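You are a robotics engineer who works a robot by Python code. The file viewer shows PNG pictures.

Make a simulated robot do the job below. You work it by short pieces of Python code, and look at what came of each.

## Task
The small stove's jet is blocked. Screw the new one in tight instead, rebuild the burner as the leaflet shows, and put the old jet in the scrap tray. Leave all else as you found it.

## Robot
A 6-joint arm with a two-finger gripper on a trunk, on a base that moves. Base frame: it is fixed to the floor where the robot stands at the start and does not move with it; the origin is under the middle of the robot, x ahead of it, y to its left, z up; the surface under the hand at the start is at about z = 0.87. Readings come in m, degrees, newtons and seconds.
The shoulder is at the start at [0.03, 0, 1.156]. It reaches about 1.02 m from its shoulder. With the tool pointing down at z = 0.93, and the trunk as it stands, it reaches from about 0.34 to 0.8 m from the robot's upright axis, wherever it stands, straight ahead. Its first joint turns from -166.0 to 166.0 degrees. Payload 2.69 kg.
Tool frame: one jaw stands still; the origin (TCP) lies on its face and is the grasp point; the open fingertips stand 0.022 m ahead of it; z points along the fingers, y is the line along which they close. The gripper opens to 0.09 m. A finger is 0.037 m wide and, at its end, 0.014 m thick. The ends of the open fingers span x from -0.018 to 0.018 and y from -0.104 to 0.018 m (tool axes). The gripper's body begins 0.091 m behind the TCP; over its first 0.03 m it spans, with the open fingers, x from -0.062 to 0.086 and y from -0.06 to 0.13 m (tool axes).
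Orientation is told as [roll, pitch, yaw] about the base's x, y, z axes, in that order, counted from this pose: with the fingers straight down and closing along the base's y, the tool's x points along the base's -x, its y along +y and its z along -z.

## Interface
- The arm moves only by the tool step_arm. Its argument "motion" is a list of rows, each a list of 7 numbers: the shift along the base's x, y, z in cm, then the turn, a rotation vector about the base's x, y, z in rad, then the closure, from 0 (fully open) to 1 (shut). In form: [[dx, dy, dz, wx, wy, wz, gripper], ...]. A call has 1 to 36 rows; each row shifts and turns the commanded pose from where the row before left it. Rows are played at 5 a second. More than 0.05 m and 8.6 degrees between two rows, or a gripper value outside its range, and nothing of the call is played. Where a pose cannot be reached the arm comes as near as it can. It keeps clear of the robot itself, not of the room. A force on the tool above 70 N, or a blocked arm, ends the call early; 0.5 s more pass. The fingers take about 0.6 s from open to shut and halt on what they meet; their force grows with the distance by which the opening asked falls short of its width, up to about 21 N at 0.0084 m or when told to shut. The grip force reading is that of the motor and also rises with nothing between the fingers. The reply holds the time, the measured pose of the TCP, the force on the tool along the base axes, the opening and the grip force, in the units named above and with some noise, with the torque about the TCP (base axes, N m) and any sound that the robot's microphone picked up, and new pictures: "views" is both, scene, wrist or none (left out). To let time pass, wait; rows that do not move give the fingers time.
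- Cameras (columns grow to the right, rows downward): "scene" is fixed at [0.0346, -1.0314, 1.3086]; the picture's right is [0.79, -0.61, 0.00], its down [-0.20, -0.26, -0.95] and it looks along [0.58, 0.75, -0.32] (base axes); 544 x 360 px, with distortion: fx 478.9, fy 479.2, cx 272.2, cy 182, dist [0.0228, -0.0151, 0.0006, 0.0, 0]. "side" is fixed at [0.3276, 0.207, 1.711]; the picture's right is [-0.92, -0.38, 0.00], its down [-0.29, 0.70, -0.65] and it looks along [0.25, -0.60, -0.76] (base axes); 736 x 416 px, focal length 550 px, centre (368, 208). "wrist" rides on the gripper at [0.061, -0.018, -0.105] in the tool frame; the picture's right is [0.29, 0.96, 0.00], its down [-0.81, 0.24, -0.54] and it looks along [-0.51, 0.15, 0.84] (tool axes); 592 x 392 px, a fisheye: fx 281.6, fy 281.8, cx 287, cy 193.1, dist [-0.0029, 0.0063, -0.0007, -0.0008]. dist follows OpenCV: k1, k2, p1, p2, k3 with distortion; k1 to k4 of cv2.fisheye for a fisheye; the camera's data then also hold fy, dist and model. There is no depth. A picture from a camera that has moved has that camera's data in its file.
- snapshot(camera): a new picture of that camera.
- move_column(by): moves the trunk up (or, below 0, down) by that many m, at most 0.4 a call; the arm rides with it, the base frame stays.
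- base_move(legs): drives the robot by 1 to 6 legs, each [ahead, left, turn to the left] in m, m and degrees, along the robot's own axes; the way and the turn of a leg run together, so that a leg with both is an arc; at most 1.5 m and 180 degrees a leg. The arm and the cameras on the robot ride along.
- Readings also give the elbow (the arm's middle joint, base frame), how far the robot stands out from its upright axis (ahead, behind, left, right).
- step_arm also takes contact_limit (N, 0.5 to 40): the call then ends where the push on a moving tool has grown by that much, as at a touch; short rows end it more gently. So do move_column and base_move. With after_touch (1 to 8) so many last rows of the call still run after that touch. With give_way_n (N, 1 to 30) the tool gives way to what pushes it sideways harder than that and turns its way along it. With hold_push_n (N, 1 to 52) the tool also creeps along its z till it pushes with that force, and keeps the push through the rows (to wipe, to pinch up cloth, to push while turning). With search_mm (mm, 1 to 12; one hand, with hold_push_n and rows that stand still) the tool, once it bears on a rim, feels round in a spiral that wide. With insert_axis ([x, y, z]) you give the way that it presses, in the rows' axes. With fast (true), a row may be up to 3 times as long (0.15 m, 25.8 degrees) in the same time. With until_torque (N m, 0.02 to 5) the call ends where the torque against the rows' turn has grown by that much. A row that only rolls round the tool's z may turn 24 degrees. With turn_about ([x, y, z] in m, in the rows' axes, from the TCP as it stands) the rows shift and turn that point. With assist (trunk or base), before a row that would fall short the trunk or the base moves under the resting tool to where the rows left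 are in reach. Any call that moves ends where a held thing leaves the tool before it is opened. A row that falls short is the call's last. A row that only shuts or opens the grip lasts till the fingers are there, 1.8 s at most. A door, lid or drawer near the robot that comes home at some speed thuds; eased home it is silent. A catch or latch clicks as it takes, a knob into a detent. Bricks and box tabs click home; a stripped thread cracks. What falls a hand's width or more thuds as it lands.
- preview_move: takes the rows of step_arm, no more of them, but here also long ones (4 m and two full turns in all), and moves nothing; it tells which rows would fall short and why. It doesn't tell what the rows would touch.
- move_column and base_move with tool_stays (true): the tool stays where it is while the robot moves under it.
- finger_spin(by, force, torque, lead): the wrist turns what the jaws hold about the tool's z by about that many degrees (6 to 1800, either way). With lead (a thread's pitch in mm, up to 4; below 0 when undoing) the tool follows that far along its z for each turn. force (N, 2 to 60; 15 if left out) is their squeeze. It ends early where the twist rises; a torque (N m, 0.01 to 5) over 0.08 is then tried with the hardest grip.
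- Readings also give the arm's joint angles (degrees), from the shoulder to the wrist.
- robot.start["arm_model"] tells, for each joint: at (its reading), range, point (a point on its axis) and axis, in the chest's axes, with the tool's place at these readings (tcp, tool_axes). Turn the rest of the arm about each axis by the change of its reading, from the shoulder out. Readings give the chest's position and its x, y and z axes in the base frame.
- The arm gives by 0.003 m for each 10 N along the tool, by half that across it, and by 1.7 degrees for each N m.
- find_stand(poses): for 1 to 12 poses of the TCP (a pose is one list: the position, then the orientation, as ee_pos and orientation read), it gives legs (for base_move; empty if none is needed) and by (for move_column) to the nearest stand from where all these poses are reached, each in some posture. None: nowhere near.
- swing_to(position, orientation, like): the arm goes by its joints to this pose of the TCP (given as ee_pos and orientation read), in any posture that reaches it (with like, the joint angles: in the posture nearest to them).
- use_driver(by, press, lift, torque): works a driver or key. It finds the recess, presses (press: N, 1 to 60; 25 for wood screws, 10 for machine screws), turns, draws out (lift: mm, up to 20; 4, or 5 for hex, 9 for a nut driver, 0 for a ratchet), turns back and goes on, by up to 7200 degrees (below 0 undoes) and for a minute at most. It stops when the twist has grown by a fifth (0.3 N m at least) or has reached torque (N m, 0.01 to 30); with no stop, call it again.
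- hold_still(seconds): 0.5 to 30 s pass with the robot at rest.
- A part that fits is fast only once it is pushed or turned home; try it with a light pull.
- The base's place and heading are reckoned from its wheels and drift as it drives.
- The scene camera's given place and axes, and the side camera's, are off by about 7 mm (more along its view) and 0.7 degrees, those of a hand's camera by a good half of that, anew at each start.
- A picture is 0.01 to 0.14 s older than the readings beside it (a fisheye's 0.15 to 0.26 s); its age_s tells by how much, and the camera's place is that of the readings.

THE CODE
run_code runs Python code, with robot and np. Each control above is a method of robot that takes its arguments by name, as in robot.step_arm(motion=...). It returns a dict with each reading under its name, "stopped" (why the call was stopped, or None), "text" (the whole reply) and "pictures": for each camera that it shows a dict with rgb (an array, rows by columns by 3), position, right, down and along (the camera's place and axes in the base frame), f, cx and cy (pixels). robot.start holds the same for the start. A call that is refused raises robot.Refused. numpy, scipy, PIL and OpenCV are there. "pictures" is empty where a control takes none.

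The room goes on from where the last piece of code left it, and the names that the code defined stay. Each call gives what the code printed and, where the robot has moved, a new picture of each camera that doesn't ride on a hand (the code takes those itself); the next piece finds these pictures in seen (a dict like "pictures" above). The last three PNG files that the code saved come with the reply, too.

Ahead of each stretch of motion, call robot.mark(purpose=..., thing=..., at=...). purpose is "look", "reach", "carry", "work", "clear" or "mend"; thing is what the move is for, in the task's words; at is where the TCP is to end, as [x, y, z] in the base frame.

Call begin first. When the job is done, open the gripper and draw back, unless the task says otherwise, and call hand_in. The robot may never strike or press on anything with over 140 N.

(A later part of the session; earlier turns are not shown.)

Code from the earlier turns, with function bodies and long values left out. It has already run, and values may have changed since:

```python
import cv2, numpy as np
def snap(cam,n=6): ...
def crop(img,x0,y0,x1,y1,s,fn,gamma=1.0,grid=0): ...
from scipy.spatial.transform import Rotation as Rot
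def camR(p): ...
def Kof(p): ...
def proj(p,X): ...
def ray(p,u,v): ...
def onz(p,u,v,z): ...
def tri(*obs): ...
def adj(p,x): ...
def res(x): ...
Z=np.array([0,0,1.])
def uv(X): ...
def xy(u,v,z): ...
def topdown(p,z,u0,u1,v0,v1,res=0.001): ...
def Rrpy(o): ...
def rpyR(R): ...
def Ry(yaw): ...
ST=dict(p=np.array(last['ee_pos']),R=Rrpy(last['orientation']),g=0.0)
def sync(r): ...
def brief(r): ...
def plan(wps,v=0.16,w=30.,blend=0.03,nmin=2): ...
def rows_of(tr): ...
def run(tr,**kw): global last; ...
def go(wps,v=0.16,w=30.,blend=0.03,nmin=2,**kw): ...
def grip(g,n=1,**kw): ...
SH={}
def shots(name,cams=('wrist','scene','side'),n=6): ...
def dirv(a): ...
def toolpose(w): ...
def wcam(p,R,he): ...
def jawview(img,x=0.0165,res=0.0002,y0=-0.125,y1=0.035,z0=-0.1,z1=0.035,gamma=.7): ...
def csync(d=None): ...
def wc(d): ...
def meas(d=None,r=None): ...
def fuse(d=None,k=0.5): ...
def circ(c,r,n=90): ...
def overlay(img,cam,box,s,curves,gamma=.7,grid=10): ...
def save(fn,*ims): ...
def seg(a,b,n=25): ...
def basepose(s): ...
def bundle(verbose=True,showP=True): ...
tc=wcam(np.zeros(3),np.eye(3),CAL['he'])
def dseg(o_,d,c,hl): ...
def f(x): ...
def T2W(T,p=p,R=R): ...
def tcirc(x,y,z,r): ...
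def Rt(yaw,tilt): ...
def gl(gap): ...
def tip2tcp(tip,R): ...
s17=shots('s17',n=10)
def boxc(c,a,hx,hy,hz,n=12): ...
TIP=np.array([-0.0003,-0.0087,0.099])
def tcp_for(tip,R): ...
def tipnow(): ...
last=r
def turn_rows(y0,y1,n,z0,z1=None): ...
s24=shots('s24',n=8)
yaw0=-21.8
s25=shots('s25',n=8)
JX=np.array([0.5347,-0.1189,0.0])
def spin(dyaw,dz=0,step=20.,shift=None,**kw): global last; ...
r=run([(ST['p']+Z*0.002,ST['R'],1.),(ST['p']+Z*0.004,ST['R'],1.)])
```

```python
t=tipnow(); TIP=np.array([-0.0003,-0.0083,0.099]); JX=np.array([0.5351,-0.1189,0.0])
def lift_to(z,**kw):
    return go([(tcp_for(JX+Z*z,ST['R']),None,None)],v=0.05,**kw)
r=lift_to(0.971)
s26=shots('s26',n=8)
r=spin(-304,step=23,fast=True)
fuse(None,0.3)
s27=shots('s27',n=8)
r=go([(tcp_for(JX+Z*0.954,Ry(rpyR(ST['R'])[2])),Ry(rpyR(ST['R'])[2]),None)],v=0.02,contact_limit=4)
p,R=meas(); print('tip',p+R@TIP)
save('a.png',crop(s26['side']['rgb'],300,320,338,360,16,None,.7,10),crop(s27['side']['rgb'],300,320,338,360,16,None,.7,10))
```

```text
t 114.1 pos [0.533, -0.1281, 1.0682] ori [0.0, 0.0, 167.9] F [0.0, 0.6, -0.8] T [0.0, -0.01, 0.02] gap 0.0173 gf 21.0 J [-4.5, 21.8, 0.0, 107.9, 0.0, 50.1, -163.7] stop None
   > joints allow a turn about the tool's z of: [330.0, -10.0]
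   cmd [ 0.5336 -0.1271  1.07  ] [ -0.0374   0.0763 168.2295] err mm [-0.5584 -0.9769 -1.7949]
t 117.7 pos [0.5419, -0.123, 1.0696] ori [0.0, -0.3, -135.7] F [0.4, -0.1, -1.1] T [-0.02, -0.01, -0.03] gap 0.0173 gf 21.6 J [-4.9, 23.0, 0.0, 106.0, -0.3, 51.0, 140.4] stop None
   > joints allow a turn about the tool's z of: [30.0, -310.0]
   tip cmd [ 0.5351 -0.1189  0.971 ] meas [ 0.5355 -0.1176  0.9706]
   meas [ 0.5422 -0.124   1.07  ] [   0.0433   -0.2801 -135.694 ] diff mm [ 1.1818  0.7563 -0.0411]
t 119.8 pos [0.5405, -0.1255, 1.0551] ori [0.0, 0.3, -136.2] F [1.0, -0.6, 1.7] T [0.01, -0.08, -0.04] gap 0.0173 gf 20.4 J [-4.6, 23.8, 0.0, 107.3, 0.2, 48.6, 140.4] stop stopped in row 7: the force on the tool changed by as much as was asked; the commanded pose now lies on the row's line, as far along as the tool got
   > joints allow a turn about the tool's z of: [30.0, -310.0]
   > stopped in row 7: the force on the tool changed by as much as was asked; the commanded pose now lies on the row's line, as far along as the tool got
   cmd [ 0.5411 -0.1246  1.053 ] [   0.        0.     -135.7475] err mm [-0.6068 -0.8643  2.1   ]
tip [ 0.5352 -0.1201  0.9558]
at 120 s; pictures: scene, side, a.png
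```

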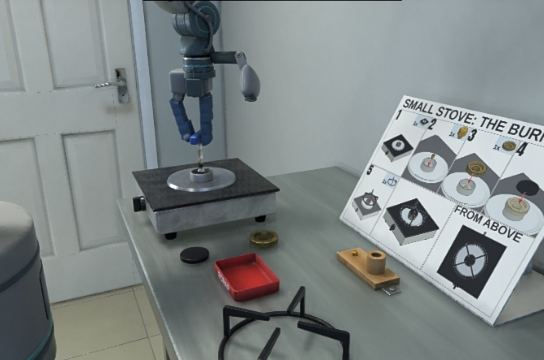

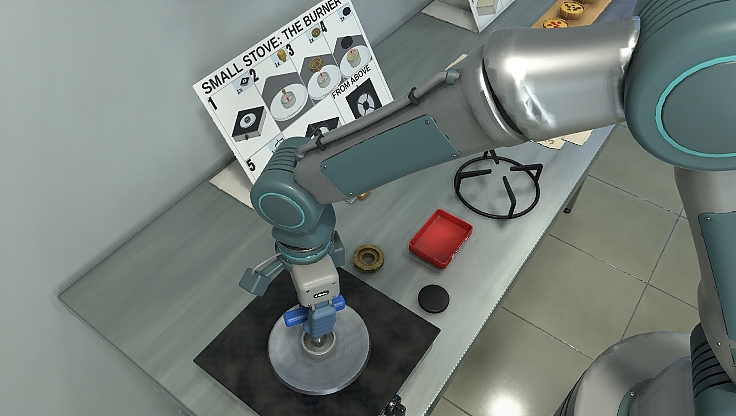

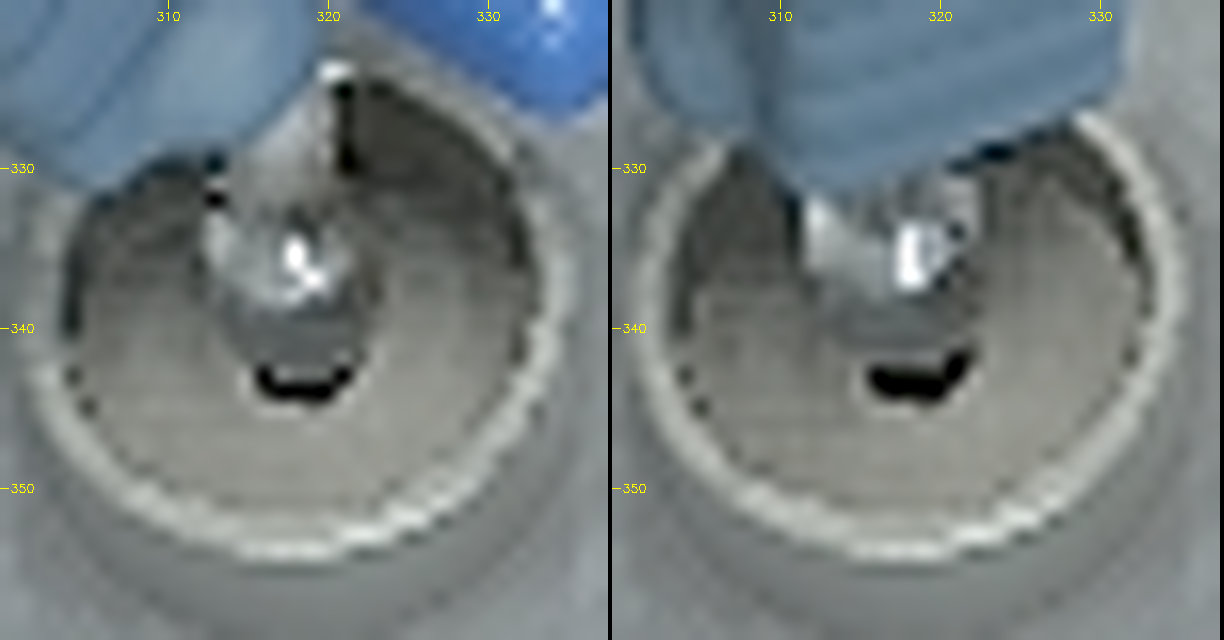

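```python
def run(tr,**kw):
    global last
    p0=ST['p'].copy()
    r=robot.step_arm(motion=rows_of(tr),**kw); last=r
    ST['p'],ST['R'],ST['g']=tr[-1][0].copy(),tr[-1][1].copy(),tr[-1][2]
    brief(r); print('   cmd',ST['p'],rpyR(ST['R']),'err mm',(np.array(r['ee_pos'])-ST['p'])*1000)
    if r['stopped']:
        if "on the row's line" in r['stopped']:
            m=meas()[0]; d=tr[-1][0]-p0; d/=np.linalg.norm(d); ST['p']=p0+d*((m-p0)@d); print('   stopped at',ST['p'])
        else: sync(r)
    return r
ST['p']=np.array([0.5411,-0.1246,1.0549]); ST['R']=Ry(-135.75)
r=spin(304,dz=0.0008,step=18,until_torque=0.4,fast=True)
p,R=meas(); print('tip',p+R@TIP)
```

```text
t 124.0 pos [0.5332, -0.127, 1.0546] ori [0.2, 0.0, 167.8] F [0.3, -0.2, 1.5] T [-0.11, 0.01, -0.05] gap 0.0173 gf 21.1 J [-4.6, 23.0, 0.0, 108.5, -0.2, 48.3, -163.4] stop None
   > joints allow a turn about the tool's z of: [330.0, -10.0]
   tip cmd [ 0.5351 -0.1189  0.9567] meas [ 0.5346 -0.1192  0.9556]
tip [ 0.5344 -0.1203  0.9559]
at 124 s; pictures: scene, side
```

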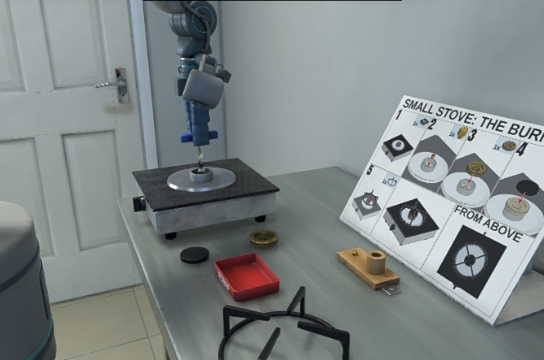

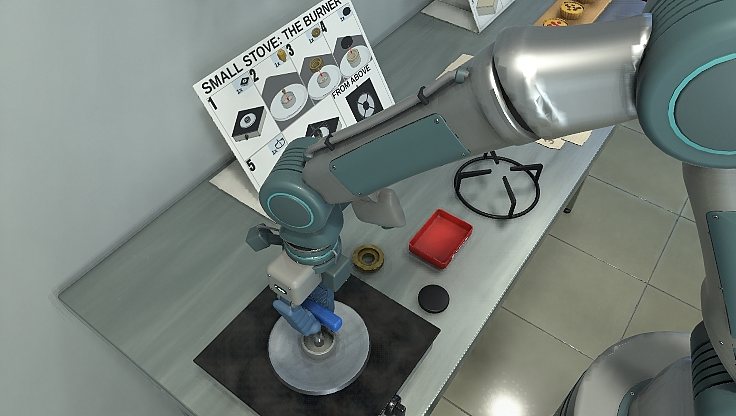

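```python
JX=np.array([0.5350,-0.1192,0.0])
def ratchet(name,zl,zb=0.954,back=-304):
    lift_to(zl); a=shots(name+'a',cams=('side','scene'),n=10)
    spin(back,step=23,fast=True); fuse(None,0.25)
    R=Ry(rpyR(ST['R'])[2])
    r=go([(tcp_for(JX+Z*zb,R),R,None)],v=0.02,contact_limit=4)
    p,R=meas(); print('== tip',p+R@TIP); return (p+R@TIP)[2]
z=ratchet('c2',0.973)
assert z<0.961
r=spin(304,dz=0.0005,step=18,until_torque=0.4,fast=True)
p,R=meas(); print('== tip',p+R@TIP)
lift_to(0.975); s28=shots('s28',n=12)
save('a.png',crop(s26['side']['rgb'],304,325,332,353,16,None,.7,10),crop(SH['c2a']['side']['rgb'],304,325,332,353,16,None,.7,10),crop(s28['side']['rgb'],304,325,332,353,16,None,.7,10))
save('b.png',crop(s28['scene']['rgb'],185,150,217,186,16,None,.7,10),crop(s28['wrist']['rgb'],235,65,310,145,8,None,.7,10))
```

```text
t 125.0 pos [0.5318, -0.1272, 1.0703] ori [0.2, -0.2, 167.8] F [-0.2, -0.3, -0.5] T [0.01, 0.0, 0.02] gap 0.0173 gf 20.9 J [-4.5, 21.9, 0.0, 107.5, -0.2, 50.6, -163.5] stop None
   > joints allow a turn about the tool's z of: [330.0, -10.0]
   cmd [ 0.5336 -0.1274  1.072 ] [  0.     0.   168.25] err mm [-1.8035  0.1872 -1.7   ]
t 128.7 pos [0.5397, -0.1237, 1.0701] ori [0.3, 0.1, -135.8] F [-0.9, 0.4, -0.8] T [0.01, -0.01, 0.01] gap 0.0173 gf 20.8 J [-4.8, 22.5, 0.0, 106.5, -0.3, 50.6, 140.6] stop None
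   > joints allow a turn about the tool's z of: [30.0, -310.0]
   tip cmd [ 0.535  -0.1192  0.973 ] meas [ 0.5342 -0.1182  0.9711]
   meas [ 0.5405 -0.1246  1.0699] [   0.2969    0.0823 -135.8494] diff mm [-0.4787  0.2925 -2.084 ]
t 130.7 pos [0.5393, -0.1255, 1.0564] ori [0.3, 0.2, -135.9] F [1.3, -0.1, 0.7] T [0.02, -0.04, 0.05] gap 0.0173 gf 20.5 J [-4.7, 23.7, 0.0, 107.4, -0.1, 48.4, 140.4] stop stopped in row 7: the force on the tool changed by as much as was asked; the commanded pose now lies on the row's line, as far along as the tool got
   > joints allow a turn about the tool's z of: [30.0, -310.0]
   > stopped in row 7: the force on the tool changed by as much as was asked; the commanded pose now lies on the row's line, as far along as the tool got
   cmd [ 0.541  -0.1249  1.053 ] [   0.        0.     -135.7749] err mm [-1.7041 -0.5614  3.4   ]
   stopped at [ 0.541  -0.1249  1.0562]
== tip [ 0.535  -0.12    0.9572]
t 134.7 pos [0.5323, -0.1272, 1.055] ori [-0.2, -0.4, 167.9] F [0.3, 0.9, 0.0] T [0.09, 0.03, 0.02] gap 0.0173 gf 20.9 J [-4.3, 23.2, 0.0, 108.3, 0.4, 48.7, -164.2] stop None
   > joints allow a turn about the tool's z of: [330.0, -10.0]
   tip cmd [ 0.535  -0.1192  0.9577] meas [ 0.5331 -0.1185  0.956 ]
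== tip [ 0.5337 -0.1194  0.9567]
t 135.8 pos [0.5325, -0.1284, 1.0731] ori [0.1, -0.2, 167.8] F [-0.8, -0.1, -0.6] T [-0.03, 0.0, 0.02] gap 0.0173 gf 20.9 J [-4.4, 21.9, 0.0, 107.2, 0.1, 51.0, -163.7] stop None
   > joints allow a turn about the tool's z of: [330.0, 0.0]
   cmd [ 0.5336 -0.1274  1.074 ] [  0.       0.     168.2251] err mm [-1.0999 -1.0134 -0.9   ]
at 136 s; pictures: scene, side, a.png, b.png
```

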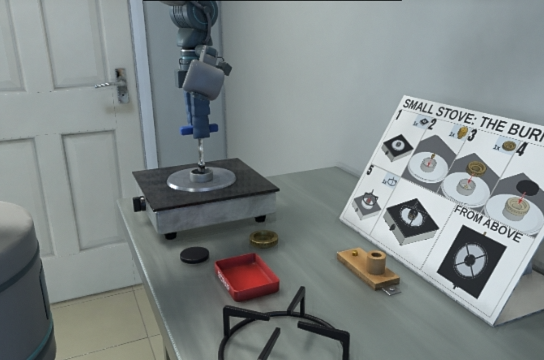

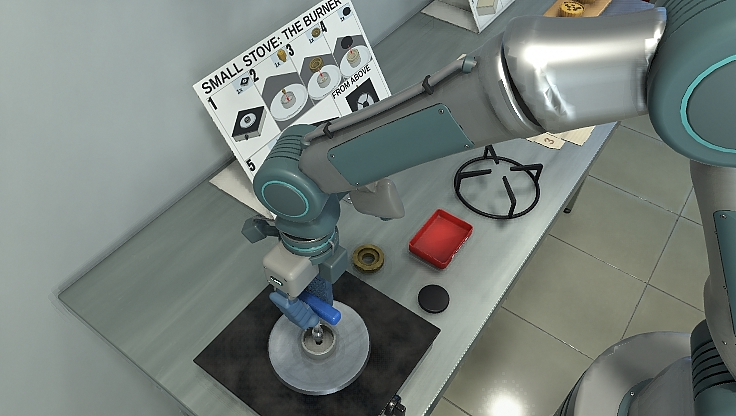

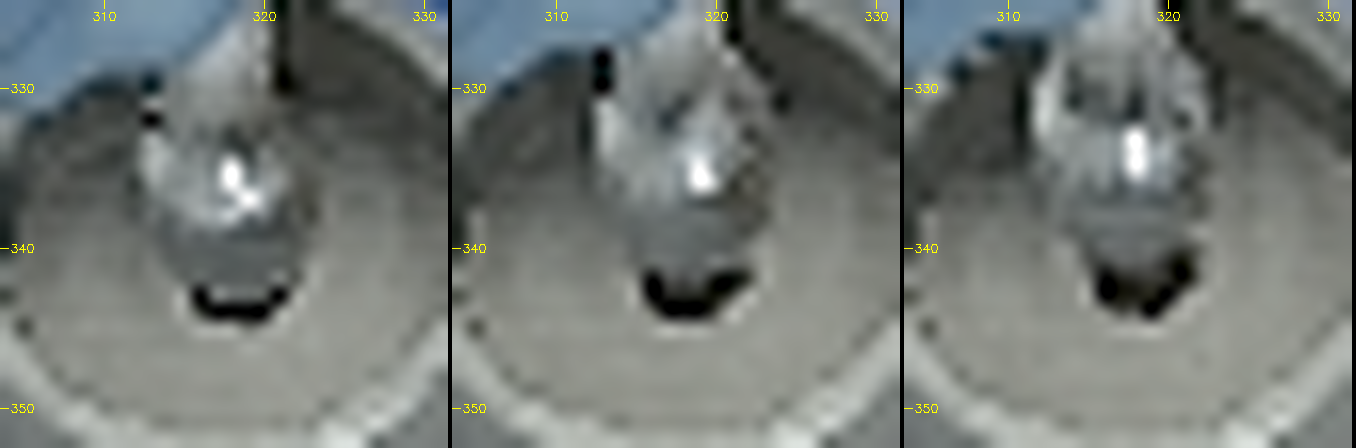

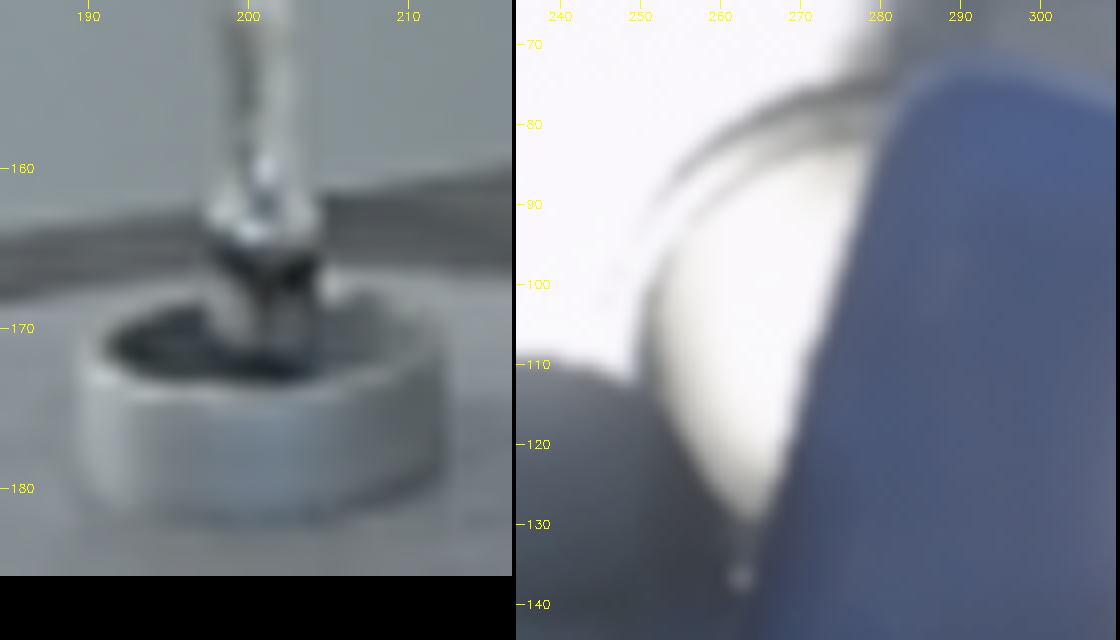

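```python
import io,contextlib
def quiet(f,*a,**k):
    b=io.StringIO()
    with contextlib.redirect_stdout(b): out=f(*a,**k)
    for l in b.getvalue().split('\n'):
        if l.startswith('t '): print(l[:l.index(' J ')], 'STOP' if 'stop None' not in l else '')
        elif l.startswith('==') or ('>' in l and 'joints allow' not in l and 'stopped in row' not in l): print(l)
    return out
def seat(zb,back=-304):
    spin(back,step=23,fast=True); fuse(None,0.25)
    R=Ry(rpyR(ST['R'])[2])
    r=go([(tcp_for(JX+Z*zb,R),R,None)],v=0.022,contact_limit=4)
    p,R=meas(); print('== seat',p+R@TIP); return (p+R@TIP)[2]
def stroke(name,zl,dz=0.0007):
    r=spin(304,dz=dz,step=18,until_torque=0.4,fast=True); assert not r['stopped']
    p,R=meas(); print('== end',p+R@TIP)
    lift_to(zl); return shots(name,n=10)
ims=[]
for k,zl in ((4,0.976),(5,0.977)):
    z=quiet(seat,0.954); assert z<0.962
    d=quiet(stroke,'k%d'%k,zl)
    ims.append(np.vstack([crop(d['side']['rgb'],304,325,332,353,16,None,.7,10),crop(d['scene']['rgb'],187,156,215,180,16,None,.7,10)]))
save('a.png',*ims)
```

```text
t 139.2 pos [0.5426, -0.1231, 1.0723] ori [0.0, -0.3, -135.9] F [0.6, 0.2, -0.9] T [-0.02, -0.04, 0.0] gap 0.0173 gf 20.4 
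t 141.2 pos [0.5411, -0.1242, 1.0543] ori [-0.1, 0.2, -136.1] F [0.0, 0.0, 1.3] T [0.01, -0.06, 0.0] gap 0.0173 gf 21.0 STOP
== seat [ 0.5358 -0.1193  0.9558]
t 145.2 pos [0.5324, -0.1267, 1.0564] ori [0.1, 0.4, 167.7] F [-0.2, -1.2, 0.4] T [-0.12, -0.02, -0.04] gap 0.0173 gf 20.5 
== end [ 0.5341 -0.1199  0.9576]
t 146.3 pos [0.5312, -0.1261, 1.0739] ori [0.0, 0.1, 167.7] F [1.3, 0.6, -0.4] T [-0.05, -0.04, 0.0] gap 0.0173 gf 20.3 
t 149.8 pos [0.5389, -0.1241, 1.075] ori [0.2, 0.2, -135.6] F [0.0, -0.6, 0.2] T [-0.03, -0.01, -0.02] gap 0.0173 gf 20.8 
t 152.0 pos [0.5395, -0.1265, 1.0552] ori [-0.1, 0.2, -136.3] F [1.0, -0.2, 1.5] T [0.07, 0.0, 0.02] gap 0.0173 gf 21.1 STOP
== seat [ 0.5342 -0.1203  0.9567]
t 155.9 pos [0.5344, -0.1284, 1.0568] ori [-0.2, -0.4, 167.7] F [-0.2, 1.7, 0.7] T [0.22, 0.12, 0.01] gap 0.0173 gf 21.0 
== end [ 0.5346 -0.1207  0.9577]
t 157.1 pos [0.5352, -0.1286, 1.0753] ori [0.3, -0.2, 167.9] F [-0.3, -0.1, -0.3] T [0.0, 0.01, 0.02] gap 0.0173 gf 20.9
at 157 s; pictures: scene, side, a.png
```

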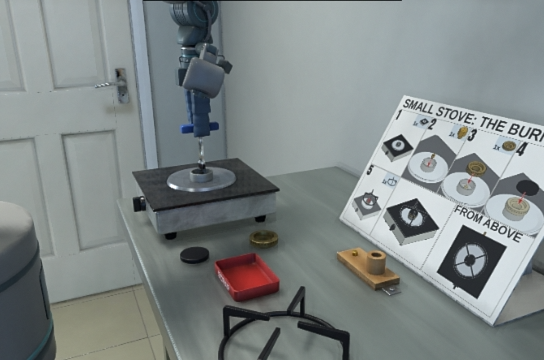

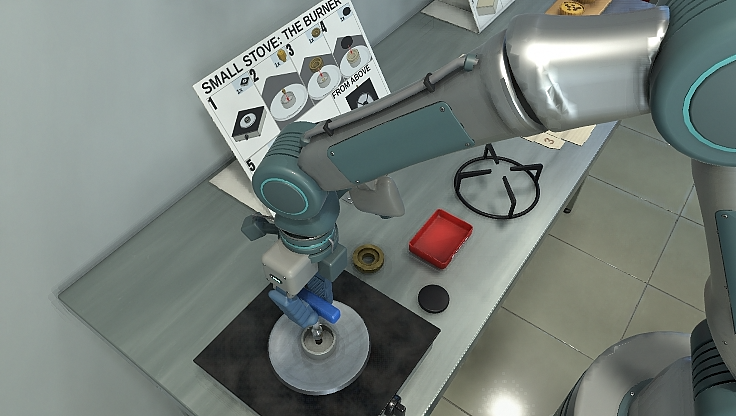

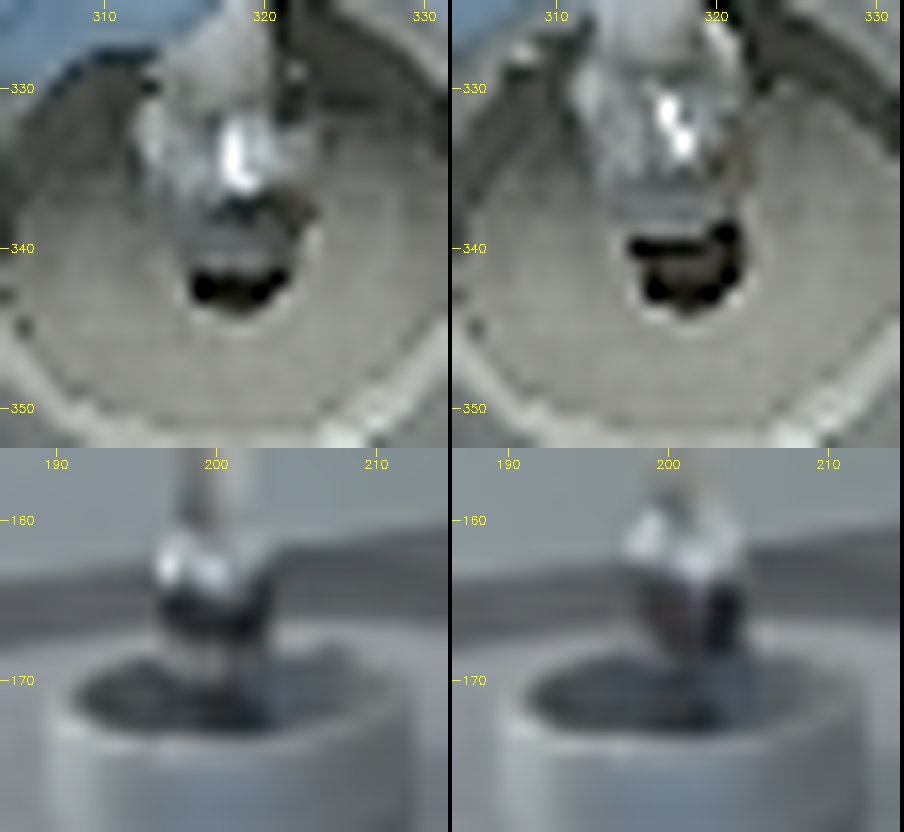

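```python
def stroke(name,zl,dz=0.0007,by=304,ut=0.4):
    r=spin(by,dz=dz,step=18,until_torque=ut,fast=True); assert not r['stopped']
    p,R=meas(); print('== end',p+R@TIP)
    T=np.array(r['wrist_torque']); ST['p']=ST['p']-np.array([-T[1],T[0],0])*10*0.0003
    lift_to(zl); return shots(name,n=10)
ST['p']=ST['p']-np.array([-1.2,2.2,0])*0.0003
ims=[]
for k,zl in ((6,0.978),(7,0.979)):
    z=quiet(seat,0.954); assert z<0.962
    d=quiet(stroke,'k%d'%k,zl)
    ims.append(np.vstack([crop(d['side']['rgb'],304,325,332,353,16,None,.7,10),crop(d['scene']['rgb'],187,156,215,180,16,None,.7,10)]))
save('a.png',*ims)
```

```text
t 160.7 pos [0.5396, -0.1252, 1.0749] ori [0.1, 0.0, -135.8] F [-0.6, -0.2, -0.8] T [-0.02, 0.01, 0.0] gap 0.0173 gf 20.8 
t 162.8 pos [0.5398, -0.1238, 1.0566] ori [0.2, 0.1, -135.8] F [1.9, -1.3, 0.9] T [-0.03, -0.1, -0.03] gap 0.0173 gf 20.9 STOP
== seat [ 0.5347 -0.1191  0.9579]
t 166.8 pos [0.533, -0.1274, 1.0566] ori [-0.1, 0.0, 167.6] F [-1.1, 0.2, 0.5] T [0.06, 0.19, 0.0] gap 0.0173 gf 20.9 
== end [ 0.5353 -0.1201  0.9576]
t 167.9 pos [0.5331, -0.1275, 1.0756] ori [0.0, 0.0, 167.8] F [-1.3, 0.5, -0.5] T [0.0, 0.03, -0.05] gap 0.0173 gf 20.7 
t 171.5 pos [0.5405, -0.1238, 1.0758] ori [0.0, 0.1, -135.6] F [0.0, -0.9, -1.1] T [0.03, 0.0, -0.01] gap 0.0173 gf 20.6 
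t 173.6 pos [0.5398, -0.1247, 1.0563] ori [0.0, 0.1, -135.7] F [0.8, 0.5, 1.1] T [-0.04, -0.06, 0.01] gap 0.0173 gf 21.1 STOP
== seat [ 0.5336 -0.1196  0.9574]
t 177.6 pos [0.5331, -0.1244, 1.0575] ori [0.5, -0.1, 167.7] F [-1.1, -1.7, 0.5] T [-0.21, -0.04, 0.01] gap 0.0173 gf 21.0 
== end [ 0.5341 -0.1182  0.958 ]
t 178.7 pos [0.5353, -0.1255, 1.0772] ori [-0.1, -0.3, 167.7] F [0.1, 1.1, -0.2] T [-0.01, 0.0, 0.02] gap 0.0173 gf 21.2
at 179 s; pictures: scene, side, a.png
```

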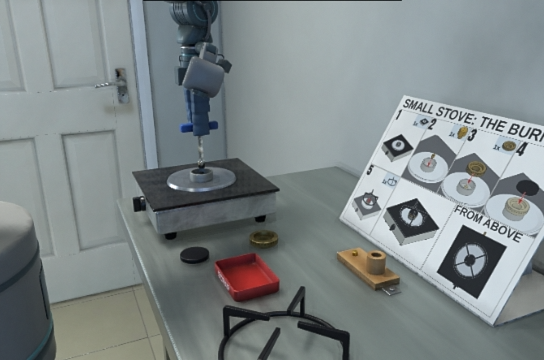

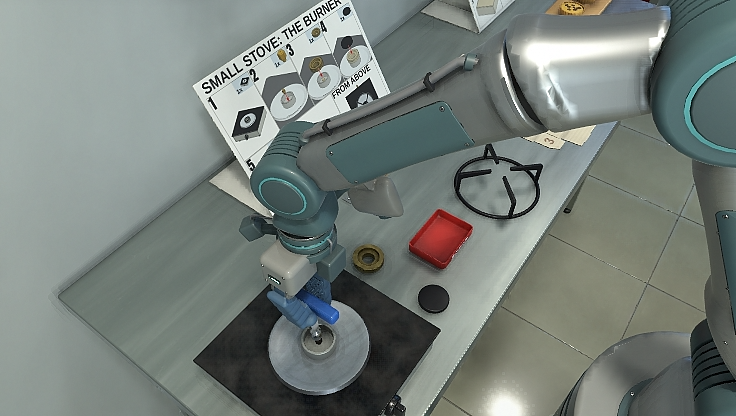

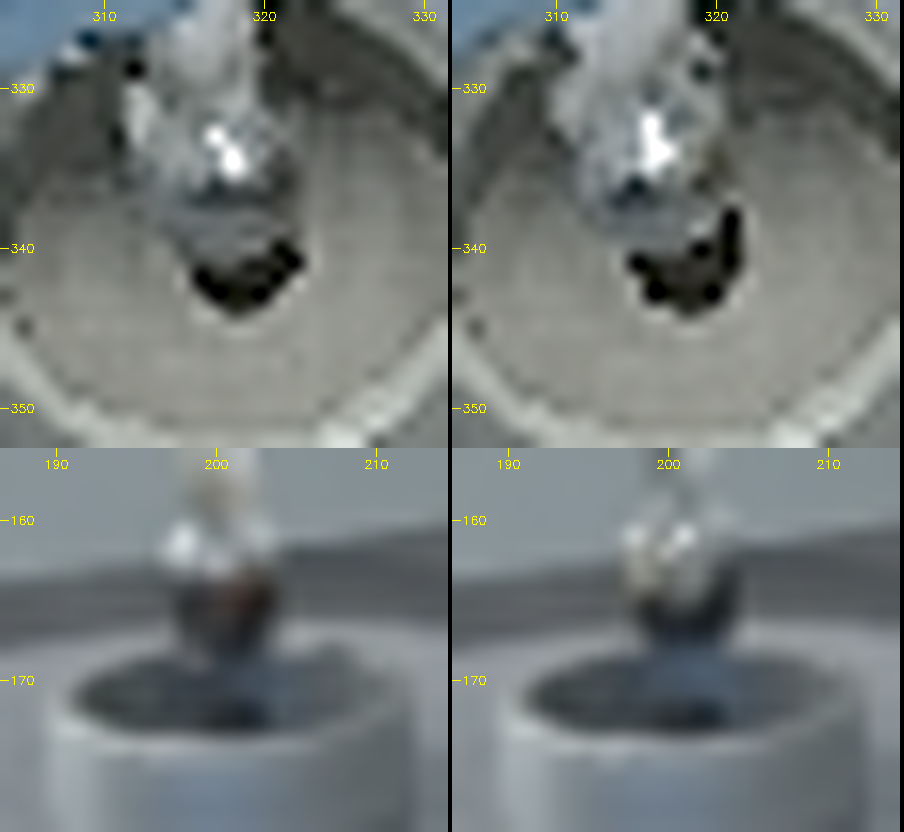

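```python
np.set_printoptions(precision=4,suppress=True,linewidth=200)
for n in ['s17','s22','s26','s27','c2a','s28','k4','k5','k6','k7']:
    g=SH[n]['side']['rgb'].astype(float).mean(2); ref=g[347:351,315:322].mean()
    dark=(1-g[342:347,313:324]/ref).sum(1)
    h=SH[n]['scene']['rgb'].astype(float).mean(2); ref2=h[176:180,197:205].mean()
    print(n,np.round(dark,1),round(dark.sum(),1),np.round(h[169:175,200:203].mean(1)/ref2,2))
save('a.png',*[crop(SH[n]['scene']['rgb'],190,163,212,178,11,None,.5,0) for n in ['s18','s28','k4','k5','k6','k7']])
save('b.png',*[crop(SH[n]['wrist']['rgb'],245,70,295,140,6,None,.7,10) for n in ['s28','k5','k7']])
```

```text
s17 [ 5.3  5.9  5.   0.8 -0.3] 16.7 [1.13 1.06 1.05 1.03 1.02 1.  ]
s22 [ 5.9  6.1  5.1  0.9 -0.2] 17.8 [0.41 0.41 0.42 0.42 0.54 1.22]
s26 [4.1 3.9 4.9 0.2 0.1] 13.2 [0.85 0.78 0.52 0.34 0.3  1.05]
s27 [4.4 6.5 5.1 0.7 0.4] 17.1 [0.56 0.59 0.52 0.36 0.43 1.19]
c2a [ 6.   5.2  4.  -0.3  0.2] 15.1 [0.44 0.55 0.57 0.37 0.33 1.03]
s28 [ 6.2  5.1  2.8 -0.5  0.2] 13.9 [0.59 0.64 0.57 0.27 0.29 0.96]
k4 [6.6 5.3 2.1 0.1 0.5] 14.7 [0.67 0.51 0.3  0.23 0.29 1.02]
k5 [ 5.9  4.9  1.4 -0.1  0.3] 12.3 [0.44 0.34 0.37 0.29 0.29 1.03]
k6 [5.9 4.9 1.7 0.1 0.5] 13.1 [0.4  0.43 0.39 0.24 0.31 1.07]
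k7 [5.5 5.  1.7 0.1 0.4] 12.6 [0.58 0.58 0.49 0.27 0.32 1.09]
at 179 s; pictures: a.png, b.png
```

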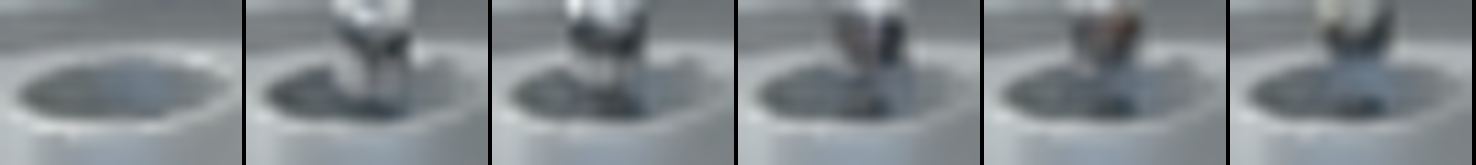

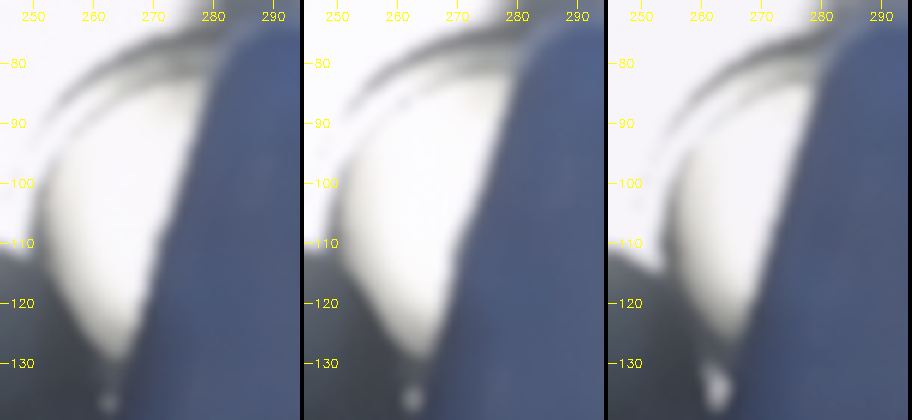

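```python
tg=ST['p']+ST['R'][:,1]*0.016+Z*0.010
robot.mark(purpose='look',thing='old jet',at=list(tg))
r=go([(tg,None,None)],v=0.05)
s29=shots('s29',n=24); fuse(s29,0.4)
save('a.png',crop(s17['side']['rgb'],308,328,328,350,22,None,.6,5),crop(s29['side']['rgb'],308,328,328,350,22,None,.6,5),crop(s29['scene']['rgb'],187,160,215,180,22,None,.6,5))
save('b.png',crop(s29['wrist']['rgb'],220,65,300,140,12,None,.6,10))
for n in ['s17','s29']:
    g=SH[n]['side']['rgb'].astype(float).mean(2); ref=g[347:351,315:322].mean()
    print(n,np.round((1-g[332:347,313:324]/ref).sum(1),1))
```

```text
t 180.0 pos [0.5299, -0.1419, 1.086] ori [0.1, 0.1, 167.7] F [0.0, 0.7, 0.3] T [-0.01, 0.0, 0.03] gap 0.0173 gf 21.0 J [-2.8, 20.1, 0.0, 107.6, -0.2, 52.1, -165.1] stop None
   > joints allow a turn about the tool's z of: [330.0, 0.0]
   cmd [ 0.5304 -0.1431  1.088 ] [  0.       0.     168.2748] err mm [-0.4555  1.1539 -2.    ]
   meas [ 0.5301 -0.1433  1.0862] [  0.1296   0.1143 167.7496] diff mm [-0.2323 -0.1985 -1.7912]
s17 [ 0.6  0.4  0.6  0.8  0.4  2.8  4.6  4.3  4.8  5.2  5.3  5.9  5.   0.8 -0.3]
s29 [2.2 2.1 2.  0.6 4.4 4.  4.9 5.1 5.6 5.9 5.1 4.8 1.6 0.  0.3]
at 180 s; pictures: scene, side, a.png, b.png
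```

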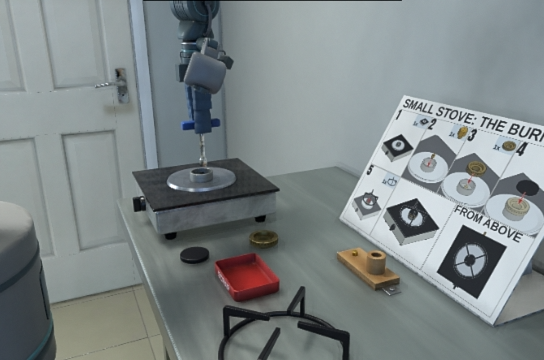

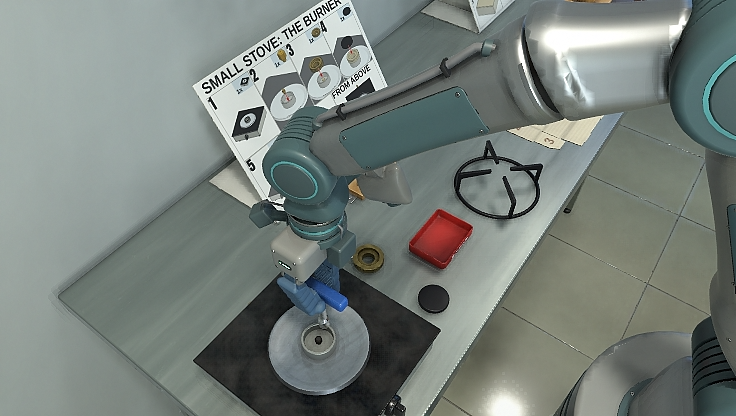

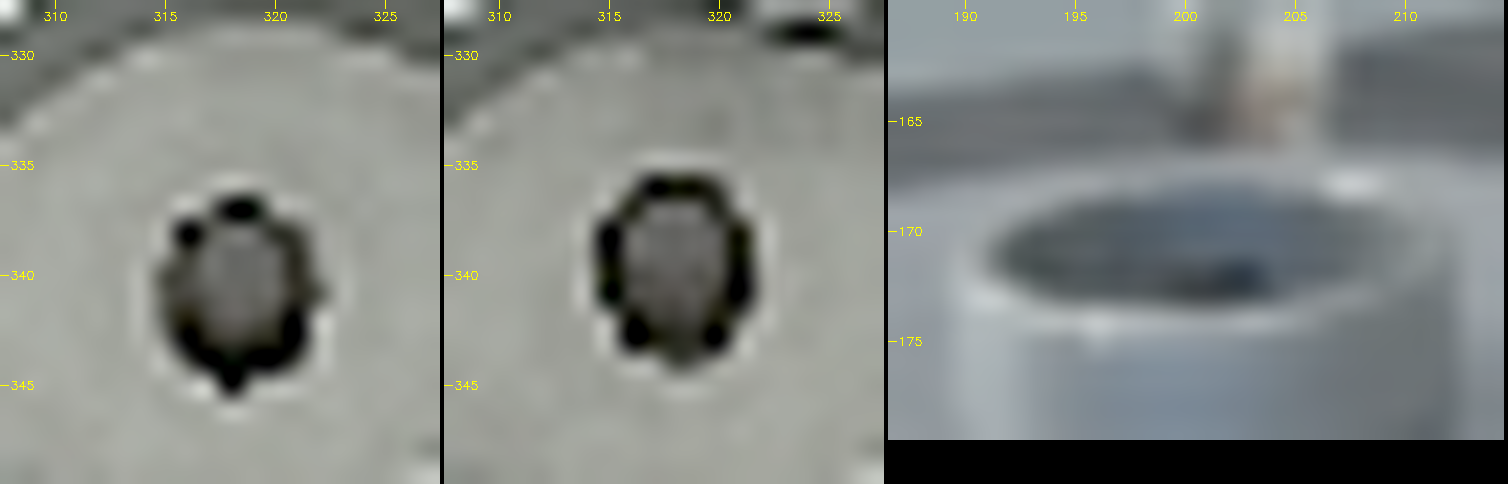

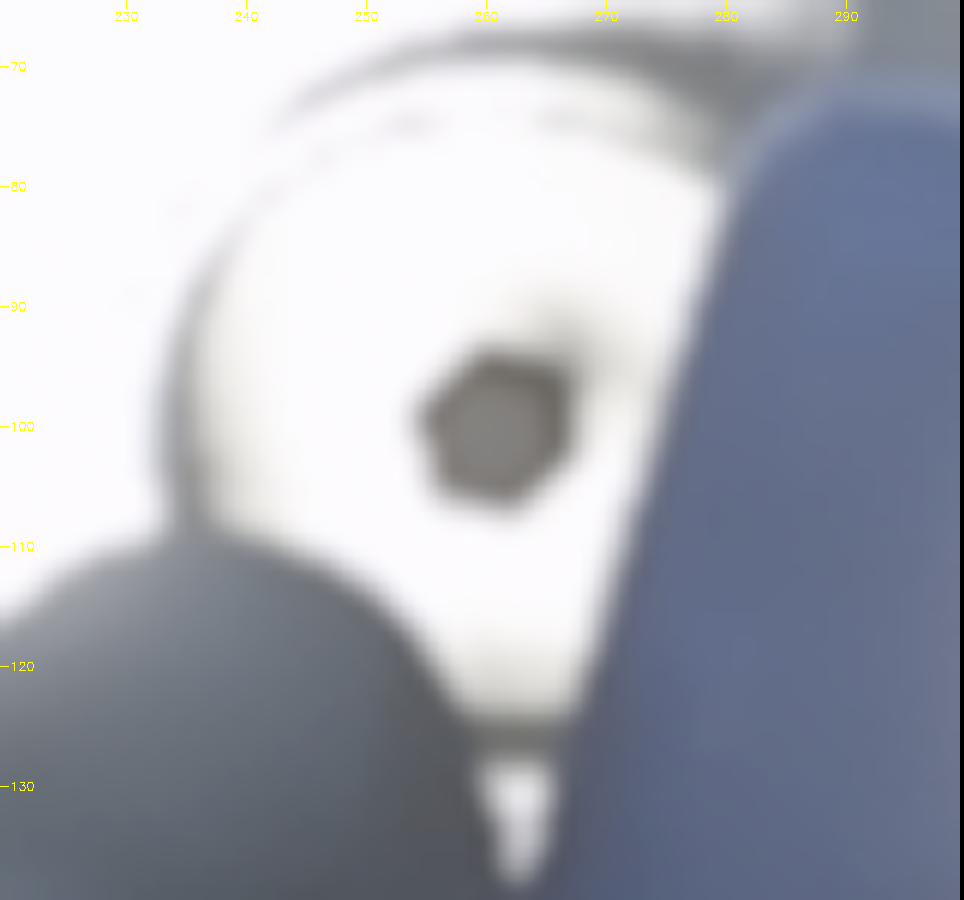

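```python
RI,RO,ZR,ZF,ZT=22.4,25.7,970.5,958.0,967.7
def sd_cup(Pw):
    r=np.hypot(Pw[:,0],Pw[:,1]); z=Pw[:,2]
    dx=np.maximum(RI-r,r-RO); dz=z-ZR
    wall=np.where((dx>0)&(dz>0),np.hypot(dx,dz),np.maximum(dx,dz))
    return np.minimum(wall,z-np.where(r<RO,ZF,955))
def boxpts(xs,ys,zs,st=1.5):
    g=[np.linspace(a,b,max(2,int(abs(b-a)/st)+1)) for a,b in(xs,ys,zs)]
    G=np.stack(np.meshgrid(*g,indexing='ij'),-1); m=np.zeros(G.shape[:3],bool); m[[0,-1]]=1; m[:,[0,-1]]=1; m[:,:,[0,-1]]=1
    return G[m]
def Rab(al,be,yaw=0):
    # be: -x side of the fingers dips; al: fixed side rises
    return Ry(yaw)@Rot.from_euler('x',-al,degrees=True).as_matrix()@Rot.from_euler('y',be,degrees=True).as_matrix()
print(Rab(20,40))
def model(g,hl,rc,tf,wf=18.4,wm=16.5):
    yc=-(g+rc); zc=-86+np.sqrt(94.5**2-(46+yc)**2)
    fixed=boxpts((-wf,wf),(0,tf),(-30,22))
    d=np.array([0,-46-yc,-86-zc]); d/=np.linalg.norm(d); n=np.array([0,-d[2],d[1]])
    b=boxpts((-wm,wm),(-rc,rc),(0,55)); mov=np.array([0,yc,zc])+b[:,:1]*[1,0,0]+b[:,1:2]*n+b[:,2:]*d
    cap=np.stack([np.linspace(-hl,hl,30),np.full(30,yc),np.full(30,zc)],1)
    return fixed,mov,cap
def evalpose(al,be,sx,sz,hl,rc,tf):
    R=Rab(al,be); dzz=max(0,sz-ZT); Sx=np.array([sx,-(4.5+np.sqrt(rc**2-dzz**2)),sz]); Q=np.array([0,4.5,ZT if al>=0 else 961.3])
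    g=(Q-Sx)@R[:,1]-rc
    fixed,mov,cap=model(g,hl,rc,tf); p=Sx-R@cap[0]
    q=R.T@(Q-p)
    return sd_cup(fixed@R.T+p).min(),sd_cup(mov@R.T+p).min(),sd_cup(cap@R.T+p).min()-rc,q,g,p
for hl,rc,tf in((11.4,7,14),(14.5,8,16),(18.4,7,18)):
    print('model',hl,rc,tf)
    for al in(0,10,20,30,40):
        best=None
        for be in range(20,76,5):
            for sx in(-2.5,0,2.5):
                for sz in(966,967,968):
                    a,b,c,q,g,p=evalpose(al,be,sx,sz,hl,rc,tf); m=min(a,b,c)
                    if q[0]<-18.4 or q[2]>21: continue
                    if best is None or m>best[0]: best=(m,be,sx,sz,a,b,c,q,g)
        print(al,None if best is None else [np.round(x,1) for x in best])
```

```text
[[-0.766   0.     -0.6428]
 [-0.2198  0.9397  0.262 ]
 [ 0.604   0.342  -0.7198]]
model 11.4 7 14
0 [np.float64(-1.6), np.int64(75), np.float64(2.5), np.int64(968), np.float64(-1.6), np.float64(-1.6), np.float64(3.0), array([-11. ,   0. ,   6.1]), np.float64(9.0)]
10 [np.float64(-1.6), np.int64(65), np.float64(-2.5), np.int64(968), np.float64(-1.6), np.float64(-1.5), np.float64(2.4), array([-15.2,   0. ,   2.5]), np.float64(8.7)]
20 [np.float64(-1.5), np.int64(50), np.float64(2.5), np.int64(968), np.float64(-1.3), np.float64(-1.5), np.float64(2.1), array([-14.2,   0. ,   8.9]), np.float64(7.9)]
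30 [np.float64(-1.4), np.int64(40), np.float64(2.5), np.int64(968), np.float64(-0.1), np.float64(-1.4), np.float64(-0.1), array([-14.8,  -0. ,  10.7]), np.float64(6.7)]
40 [np.float64(-1.6), np.int64(40), np.float64(2.5), np.int64(968), np.float64(0.7), np.float64(-1.6), np.float64(-1.5), array([-16.2,   0. ,  11.9]), np.float64(5.1)]
model 14.5 8 16
0 [np.float64(-1.6), np.int64(65), np.float64(-2.5), np.int64(968), np.float64(-1.6), np.float64(-1.0), np.float64(1.3), array([-15.8,   0. ,   1.8]), np.float64(9.0)]
10 [np.float64(-1.5), np.int64(75), np.float64(2.5), np.int64(967), np.float64(-1.5), np.float64(-1.5), np.float64(1.0), array([-16. ,   0. ,   6.9]), np.float64(8.9)]
20 [np.float64(-1.4), np.int64(50), np.float64(2.5), np.int64(968), np.float64(-1.4), np.float64(-1.4), np.float64(0.2), array([-17.6,  -0. ,   9.4]), np.float64(7.9)]
30 [np.float64(-1.7), np.int64(40), np.float64(2.5), np.int64(968), np.float64(-1.0), np.float64(-1.6), np.float64(-1.7), array([-18.2,  -0. ,  11.4]), np.float64(6.6)]
40 [np.float64(-4.1), np.int64(30), np.float64(2.5), np.int64(968), np.float64(-0.2), np.float64(-1.6), np.float64(-4.1), array([-17.9,   0. ,  13.4]), np.float64(4.8)]
model 18.4 7 18
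0 [np.float64(-1.6), np.int64(75), np.int64(0), np.int64(967), np.float64(-1.6), np.float64(0.4), np.float64(2.0), array([-17.7,   0. ,   3.4]), np.float64(9.0)]
10 [np.float64(-1.6), np.int64(60), np.float64(2.5), np.int64(966), np.float64(-1.6), np.float64(-0.7), np.float64(1.0), array([-18.1,  -0. ,   6.3]), np.float64(9.1)]
20 [np.float64(-2.1), np.int64(30), np.float64(2.5), np.int64(966), np.float64(-1.7), np.float64(-0.8), np.float64(-2.1), array([-18.2,   0. ,   8.1]), np.float64(8.6)]
30 [np.float64(-5.5), np.int64(20), np.float64(2.5), np.int64(966), np.float64(-1.6), np.float64(-1.6), np.float64(-5.5), array([-18.3,   0. ,  10.2]), np.float64(7.7)]
40 None
at 180 s; pictures: none, as the robot has not moved
```

```python
A=np.mean([SH[n]['scene']['rgb'].astype(float) for n in('s18','s19','s20','s21')],0)
B=snap('scene',60)['rgb'].astype(float)
for I in(A,B):
    g=I.mean(2); print(np.round(g[168:176,195:208]/g[177:181,196:206].mean()*100).astype(int)); print()
A2=np.mean([SH[n]['side']['rgb'].astype(float) for n in('s17','s18','s19','s20','s21')],0)
B2=snap('side',60)['rgb'].astype(float)
for I in(A2,B2):
    g=I.mean(2); print(np.round(g[333:348,312:325]/g[347:351,315:322].mean()*100).astype(int)); print()
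def nn(I,x0,y0,x1,y1,s): return cv2.resize((255*(I[y0:y1,x0:x1]/255)**.7).astype(np.uint8),None,fx=s,fy=s,interpolation=cv2.INTER_NEAREST)
save('a.png',nn(A,188,164,214,178,28),nn(B,188,164,214,178,28))
save('b.png',nn(A2,310,332,327,349,36),nn(B2,310,332,327,349,36))
L=np.mean([SH[n]['scene']['rgb'].astype(float) for n in('s1','s2','s3','s4','s5','s6','s8','s9','s10','s11','s12','s14','s15','s16','s22','s23','s24','s25','s26','s27','s28','s29')],0).astype(np.uint8)
L2=np.mean([SH[n]['side']['rgb'].astype(float) for n in('s0','s1','s7','s12','s13','s17')],0).astype(np.uint8)
save('c.png',crop(L,420,122,474,172,15,None,1,0),crop(L2,265,44,315,110,12,None,1,0))
```

```text
[[134 128 112 112  99  93  87  89  94 113 120 134 178]
 [ 74  61  55  59  61  62  62  65  67  69  68  71  89]
 [ 51  48  48  51  56  57  58  61  64  63  61  61  66]
 [ 51  52  50  49  51  53  53  57  62  62  61  62  65]
 [ 44  45  44  43  46  49  49  52  56  57  61  64  70]
 [ 71  66  60  59  61  66  67  63  61  66  97 113 123]
 [179 178 163 155 146 139 132 138 154 145 133 114  98]
 [121 146 139 135 131 126 121 116 110 103  98  94  89]]

[[136 132 116 118 104  98  92  94  96 111 117 132 182]
 [ 76  65  60  65  64  67  67  69  70  73  70  70  90]
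 [ 53  52  51  53  56  61  62  66  67  66  65  64  67]
 [ 54  55  49  53  56  61  64  61  60  67  64  65  67]
 [ 47  46  44  48  45  39  37  27  30  55  62  64  69]
 [ 69  69  63  62  53  40  37  38  47  64  88 100 110]
 [164 182 163 153 143 133 126 132 147 139 125 109  90]
 [122 150 136 133 128 125 121 116 110 102  95  88  82]]

[[ 93  99 102 102 104  95  94  97  98  98  99 101  97]
 [ 97 102 101  96  93  98  96  96  91  94  95  99  99]
 [104 100 100 101  94  90  94  94  91  89  96  97  96]
 [107  99 100  92  94 106 113  94  99  91  91  98  94]
 [ 99  96  91  97 115  60   0   0  84 107  95  90  98]
 [ 95  99  98  94   0  27  48  43  13  29  88  97  92]
 [ 97  95 101  85  16  49  45  47  40   8  82 101  92]
 [ 96  97 106  30  24  50  45  46  42  10  62 108  98]
 [ 99  94 109  35  22  34  46  42  42  11  31 108  96]
 [102  96 110  34   4  24  39  34  19   0 112 105  97]
 [ 96  97 108  63   0   7  17   9   5   0 108 100  95]
 [100  98 104 118  37   0   0   0   0  34 117 103 100]
 [100 101 102 103 116 115   0  69 107 114 107 105 101]
 [105 103 105  97  97 102 112 108  99  95 106 107  99]
 [ 98 105 107 106 100  99 103 104 101 101  98 102 102]]

[[ 88  92  90  93  86  78  78  73  67  79  75  81  84]
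 [ 91  93  90  86  81  84  82  76  74  82  79  79  84]
 [ 93  95  96  94  95 101 102  95  94  88  90  91  91]
 [ 94  91  93 105  58   0   1   1  25  96  93  93  92]
 [ 94  95 102  83   7  42  47  43   8  82 101  93  94]
 [ 96 102  97   0  38  45  43  46  31   4 110  98  95]
 [100  97  83   0  42  47  44  47  34   1 102  97  93]
 [ 96  94 101   2  22  32  40  32  29   0  83 104 100]
 [ 92  92 111   0  20  29  29  34  12   0  82 104  94]
 [ 93  94 100  87   1  15  17  20   4  40 116 101  97]
 [ 93  93  94 109   0   3   9   9   0 105 105  98  95]
 [ 94  95  96  98  98  91  26  40  83 110 104 103 102]
 [102  95  96  91  98 100 107 109 101  98 100 104 101]
 [ 99  94  96  94  95  91 100 100  95  97 105 105 104]
 [ 93  99 103 104 100  95  99 102  99 107 102 105 100]]
at 180 s; pictures: a.png, b.png, c.png
```

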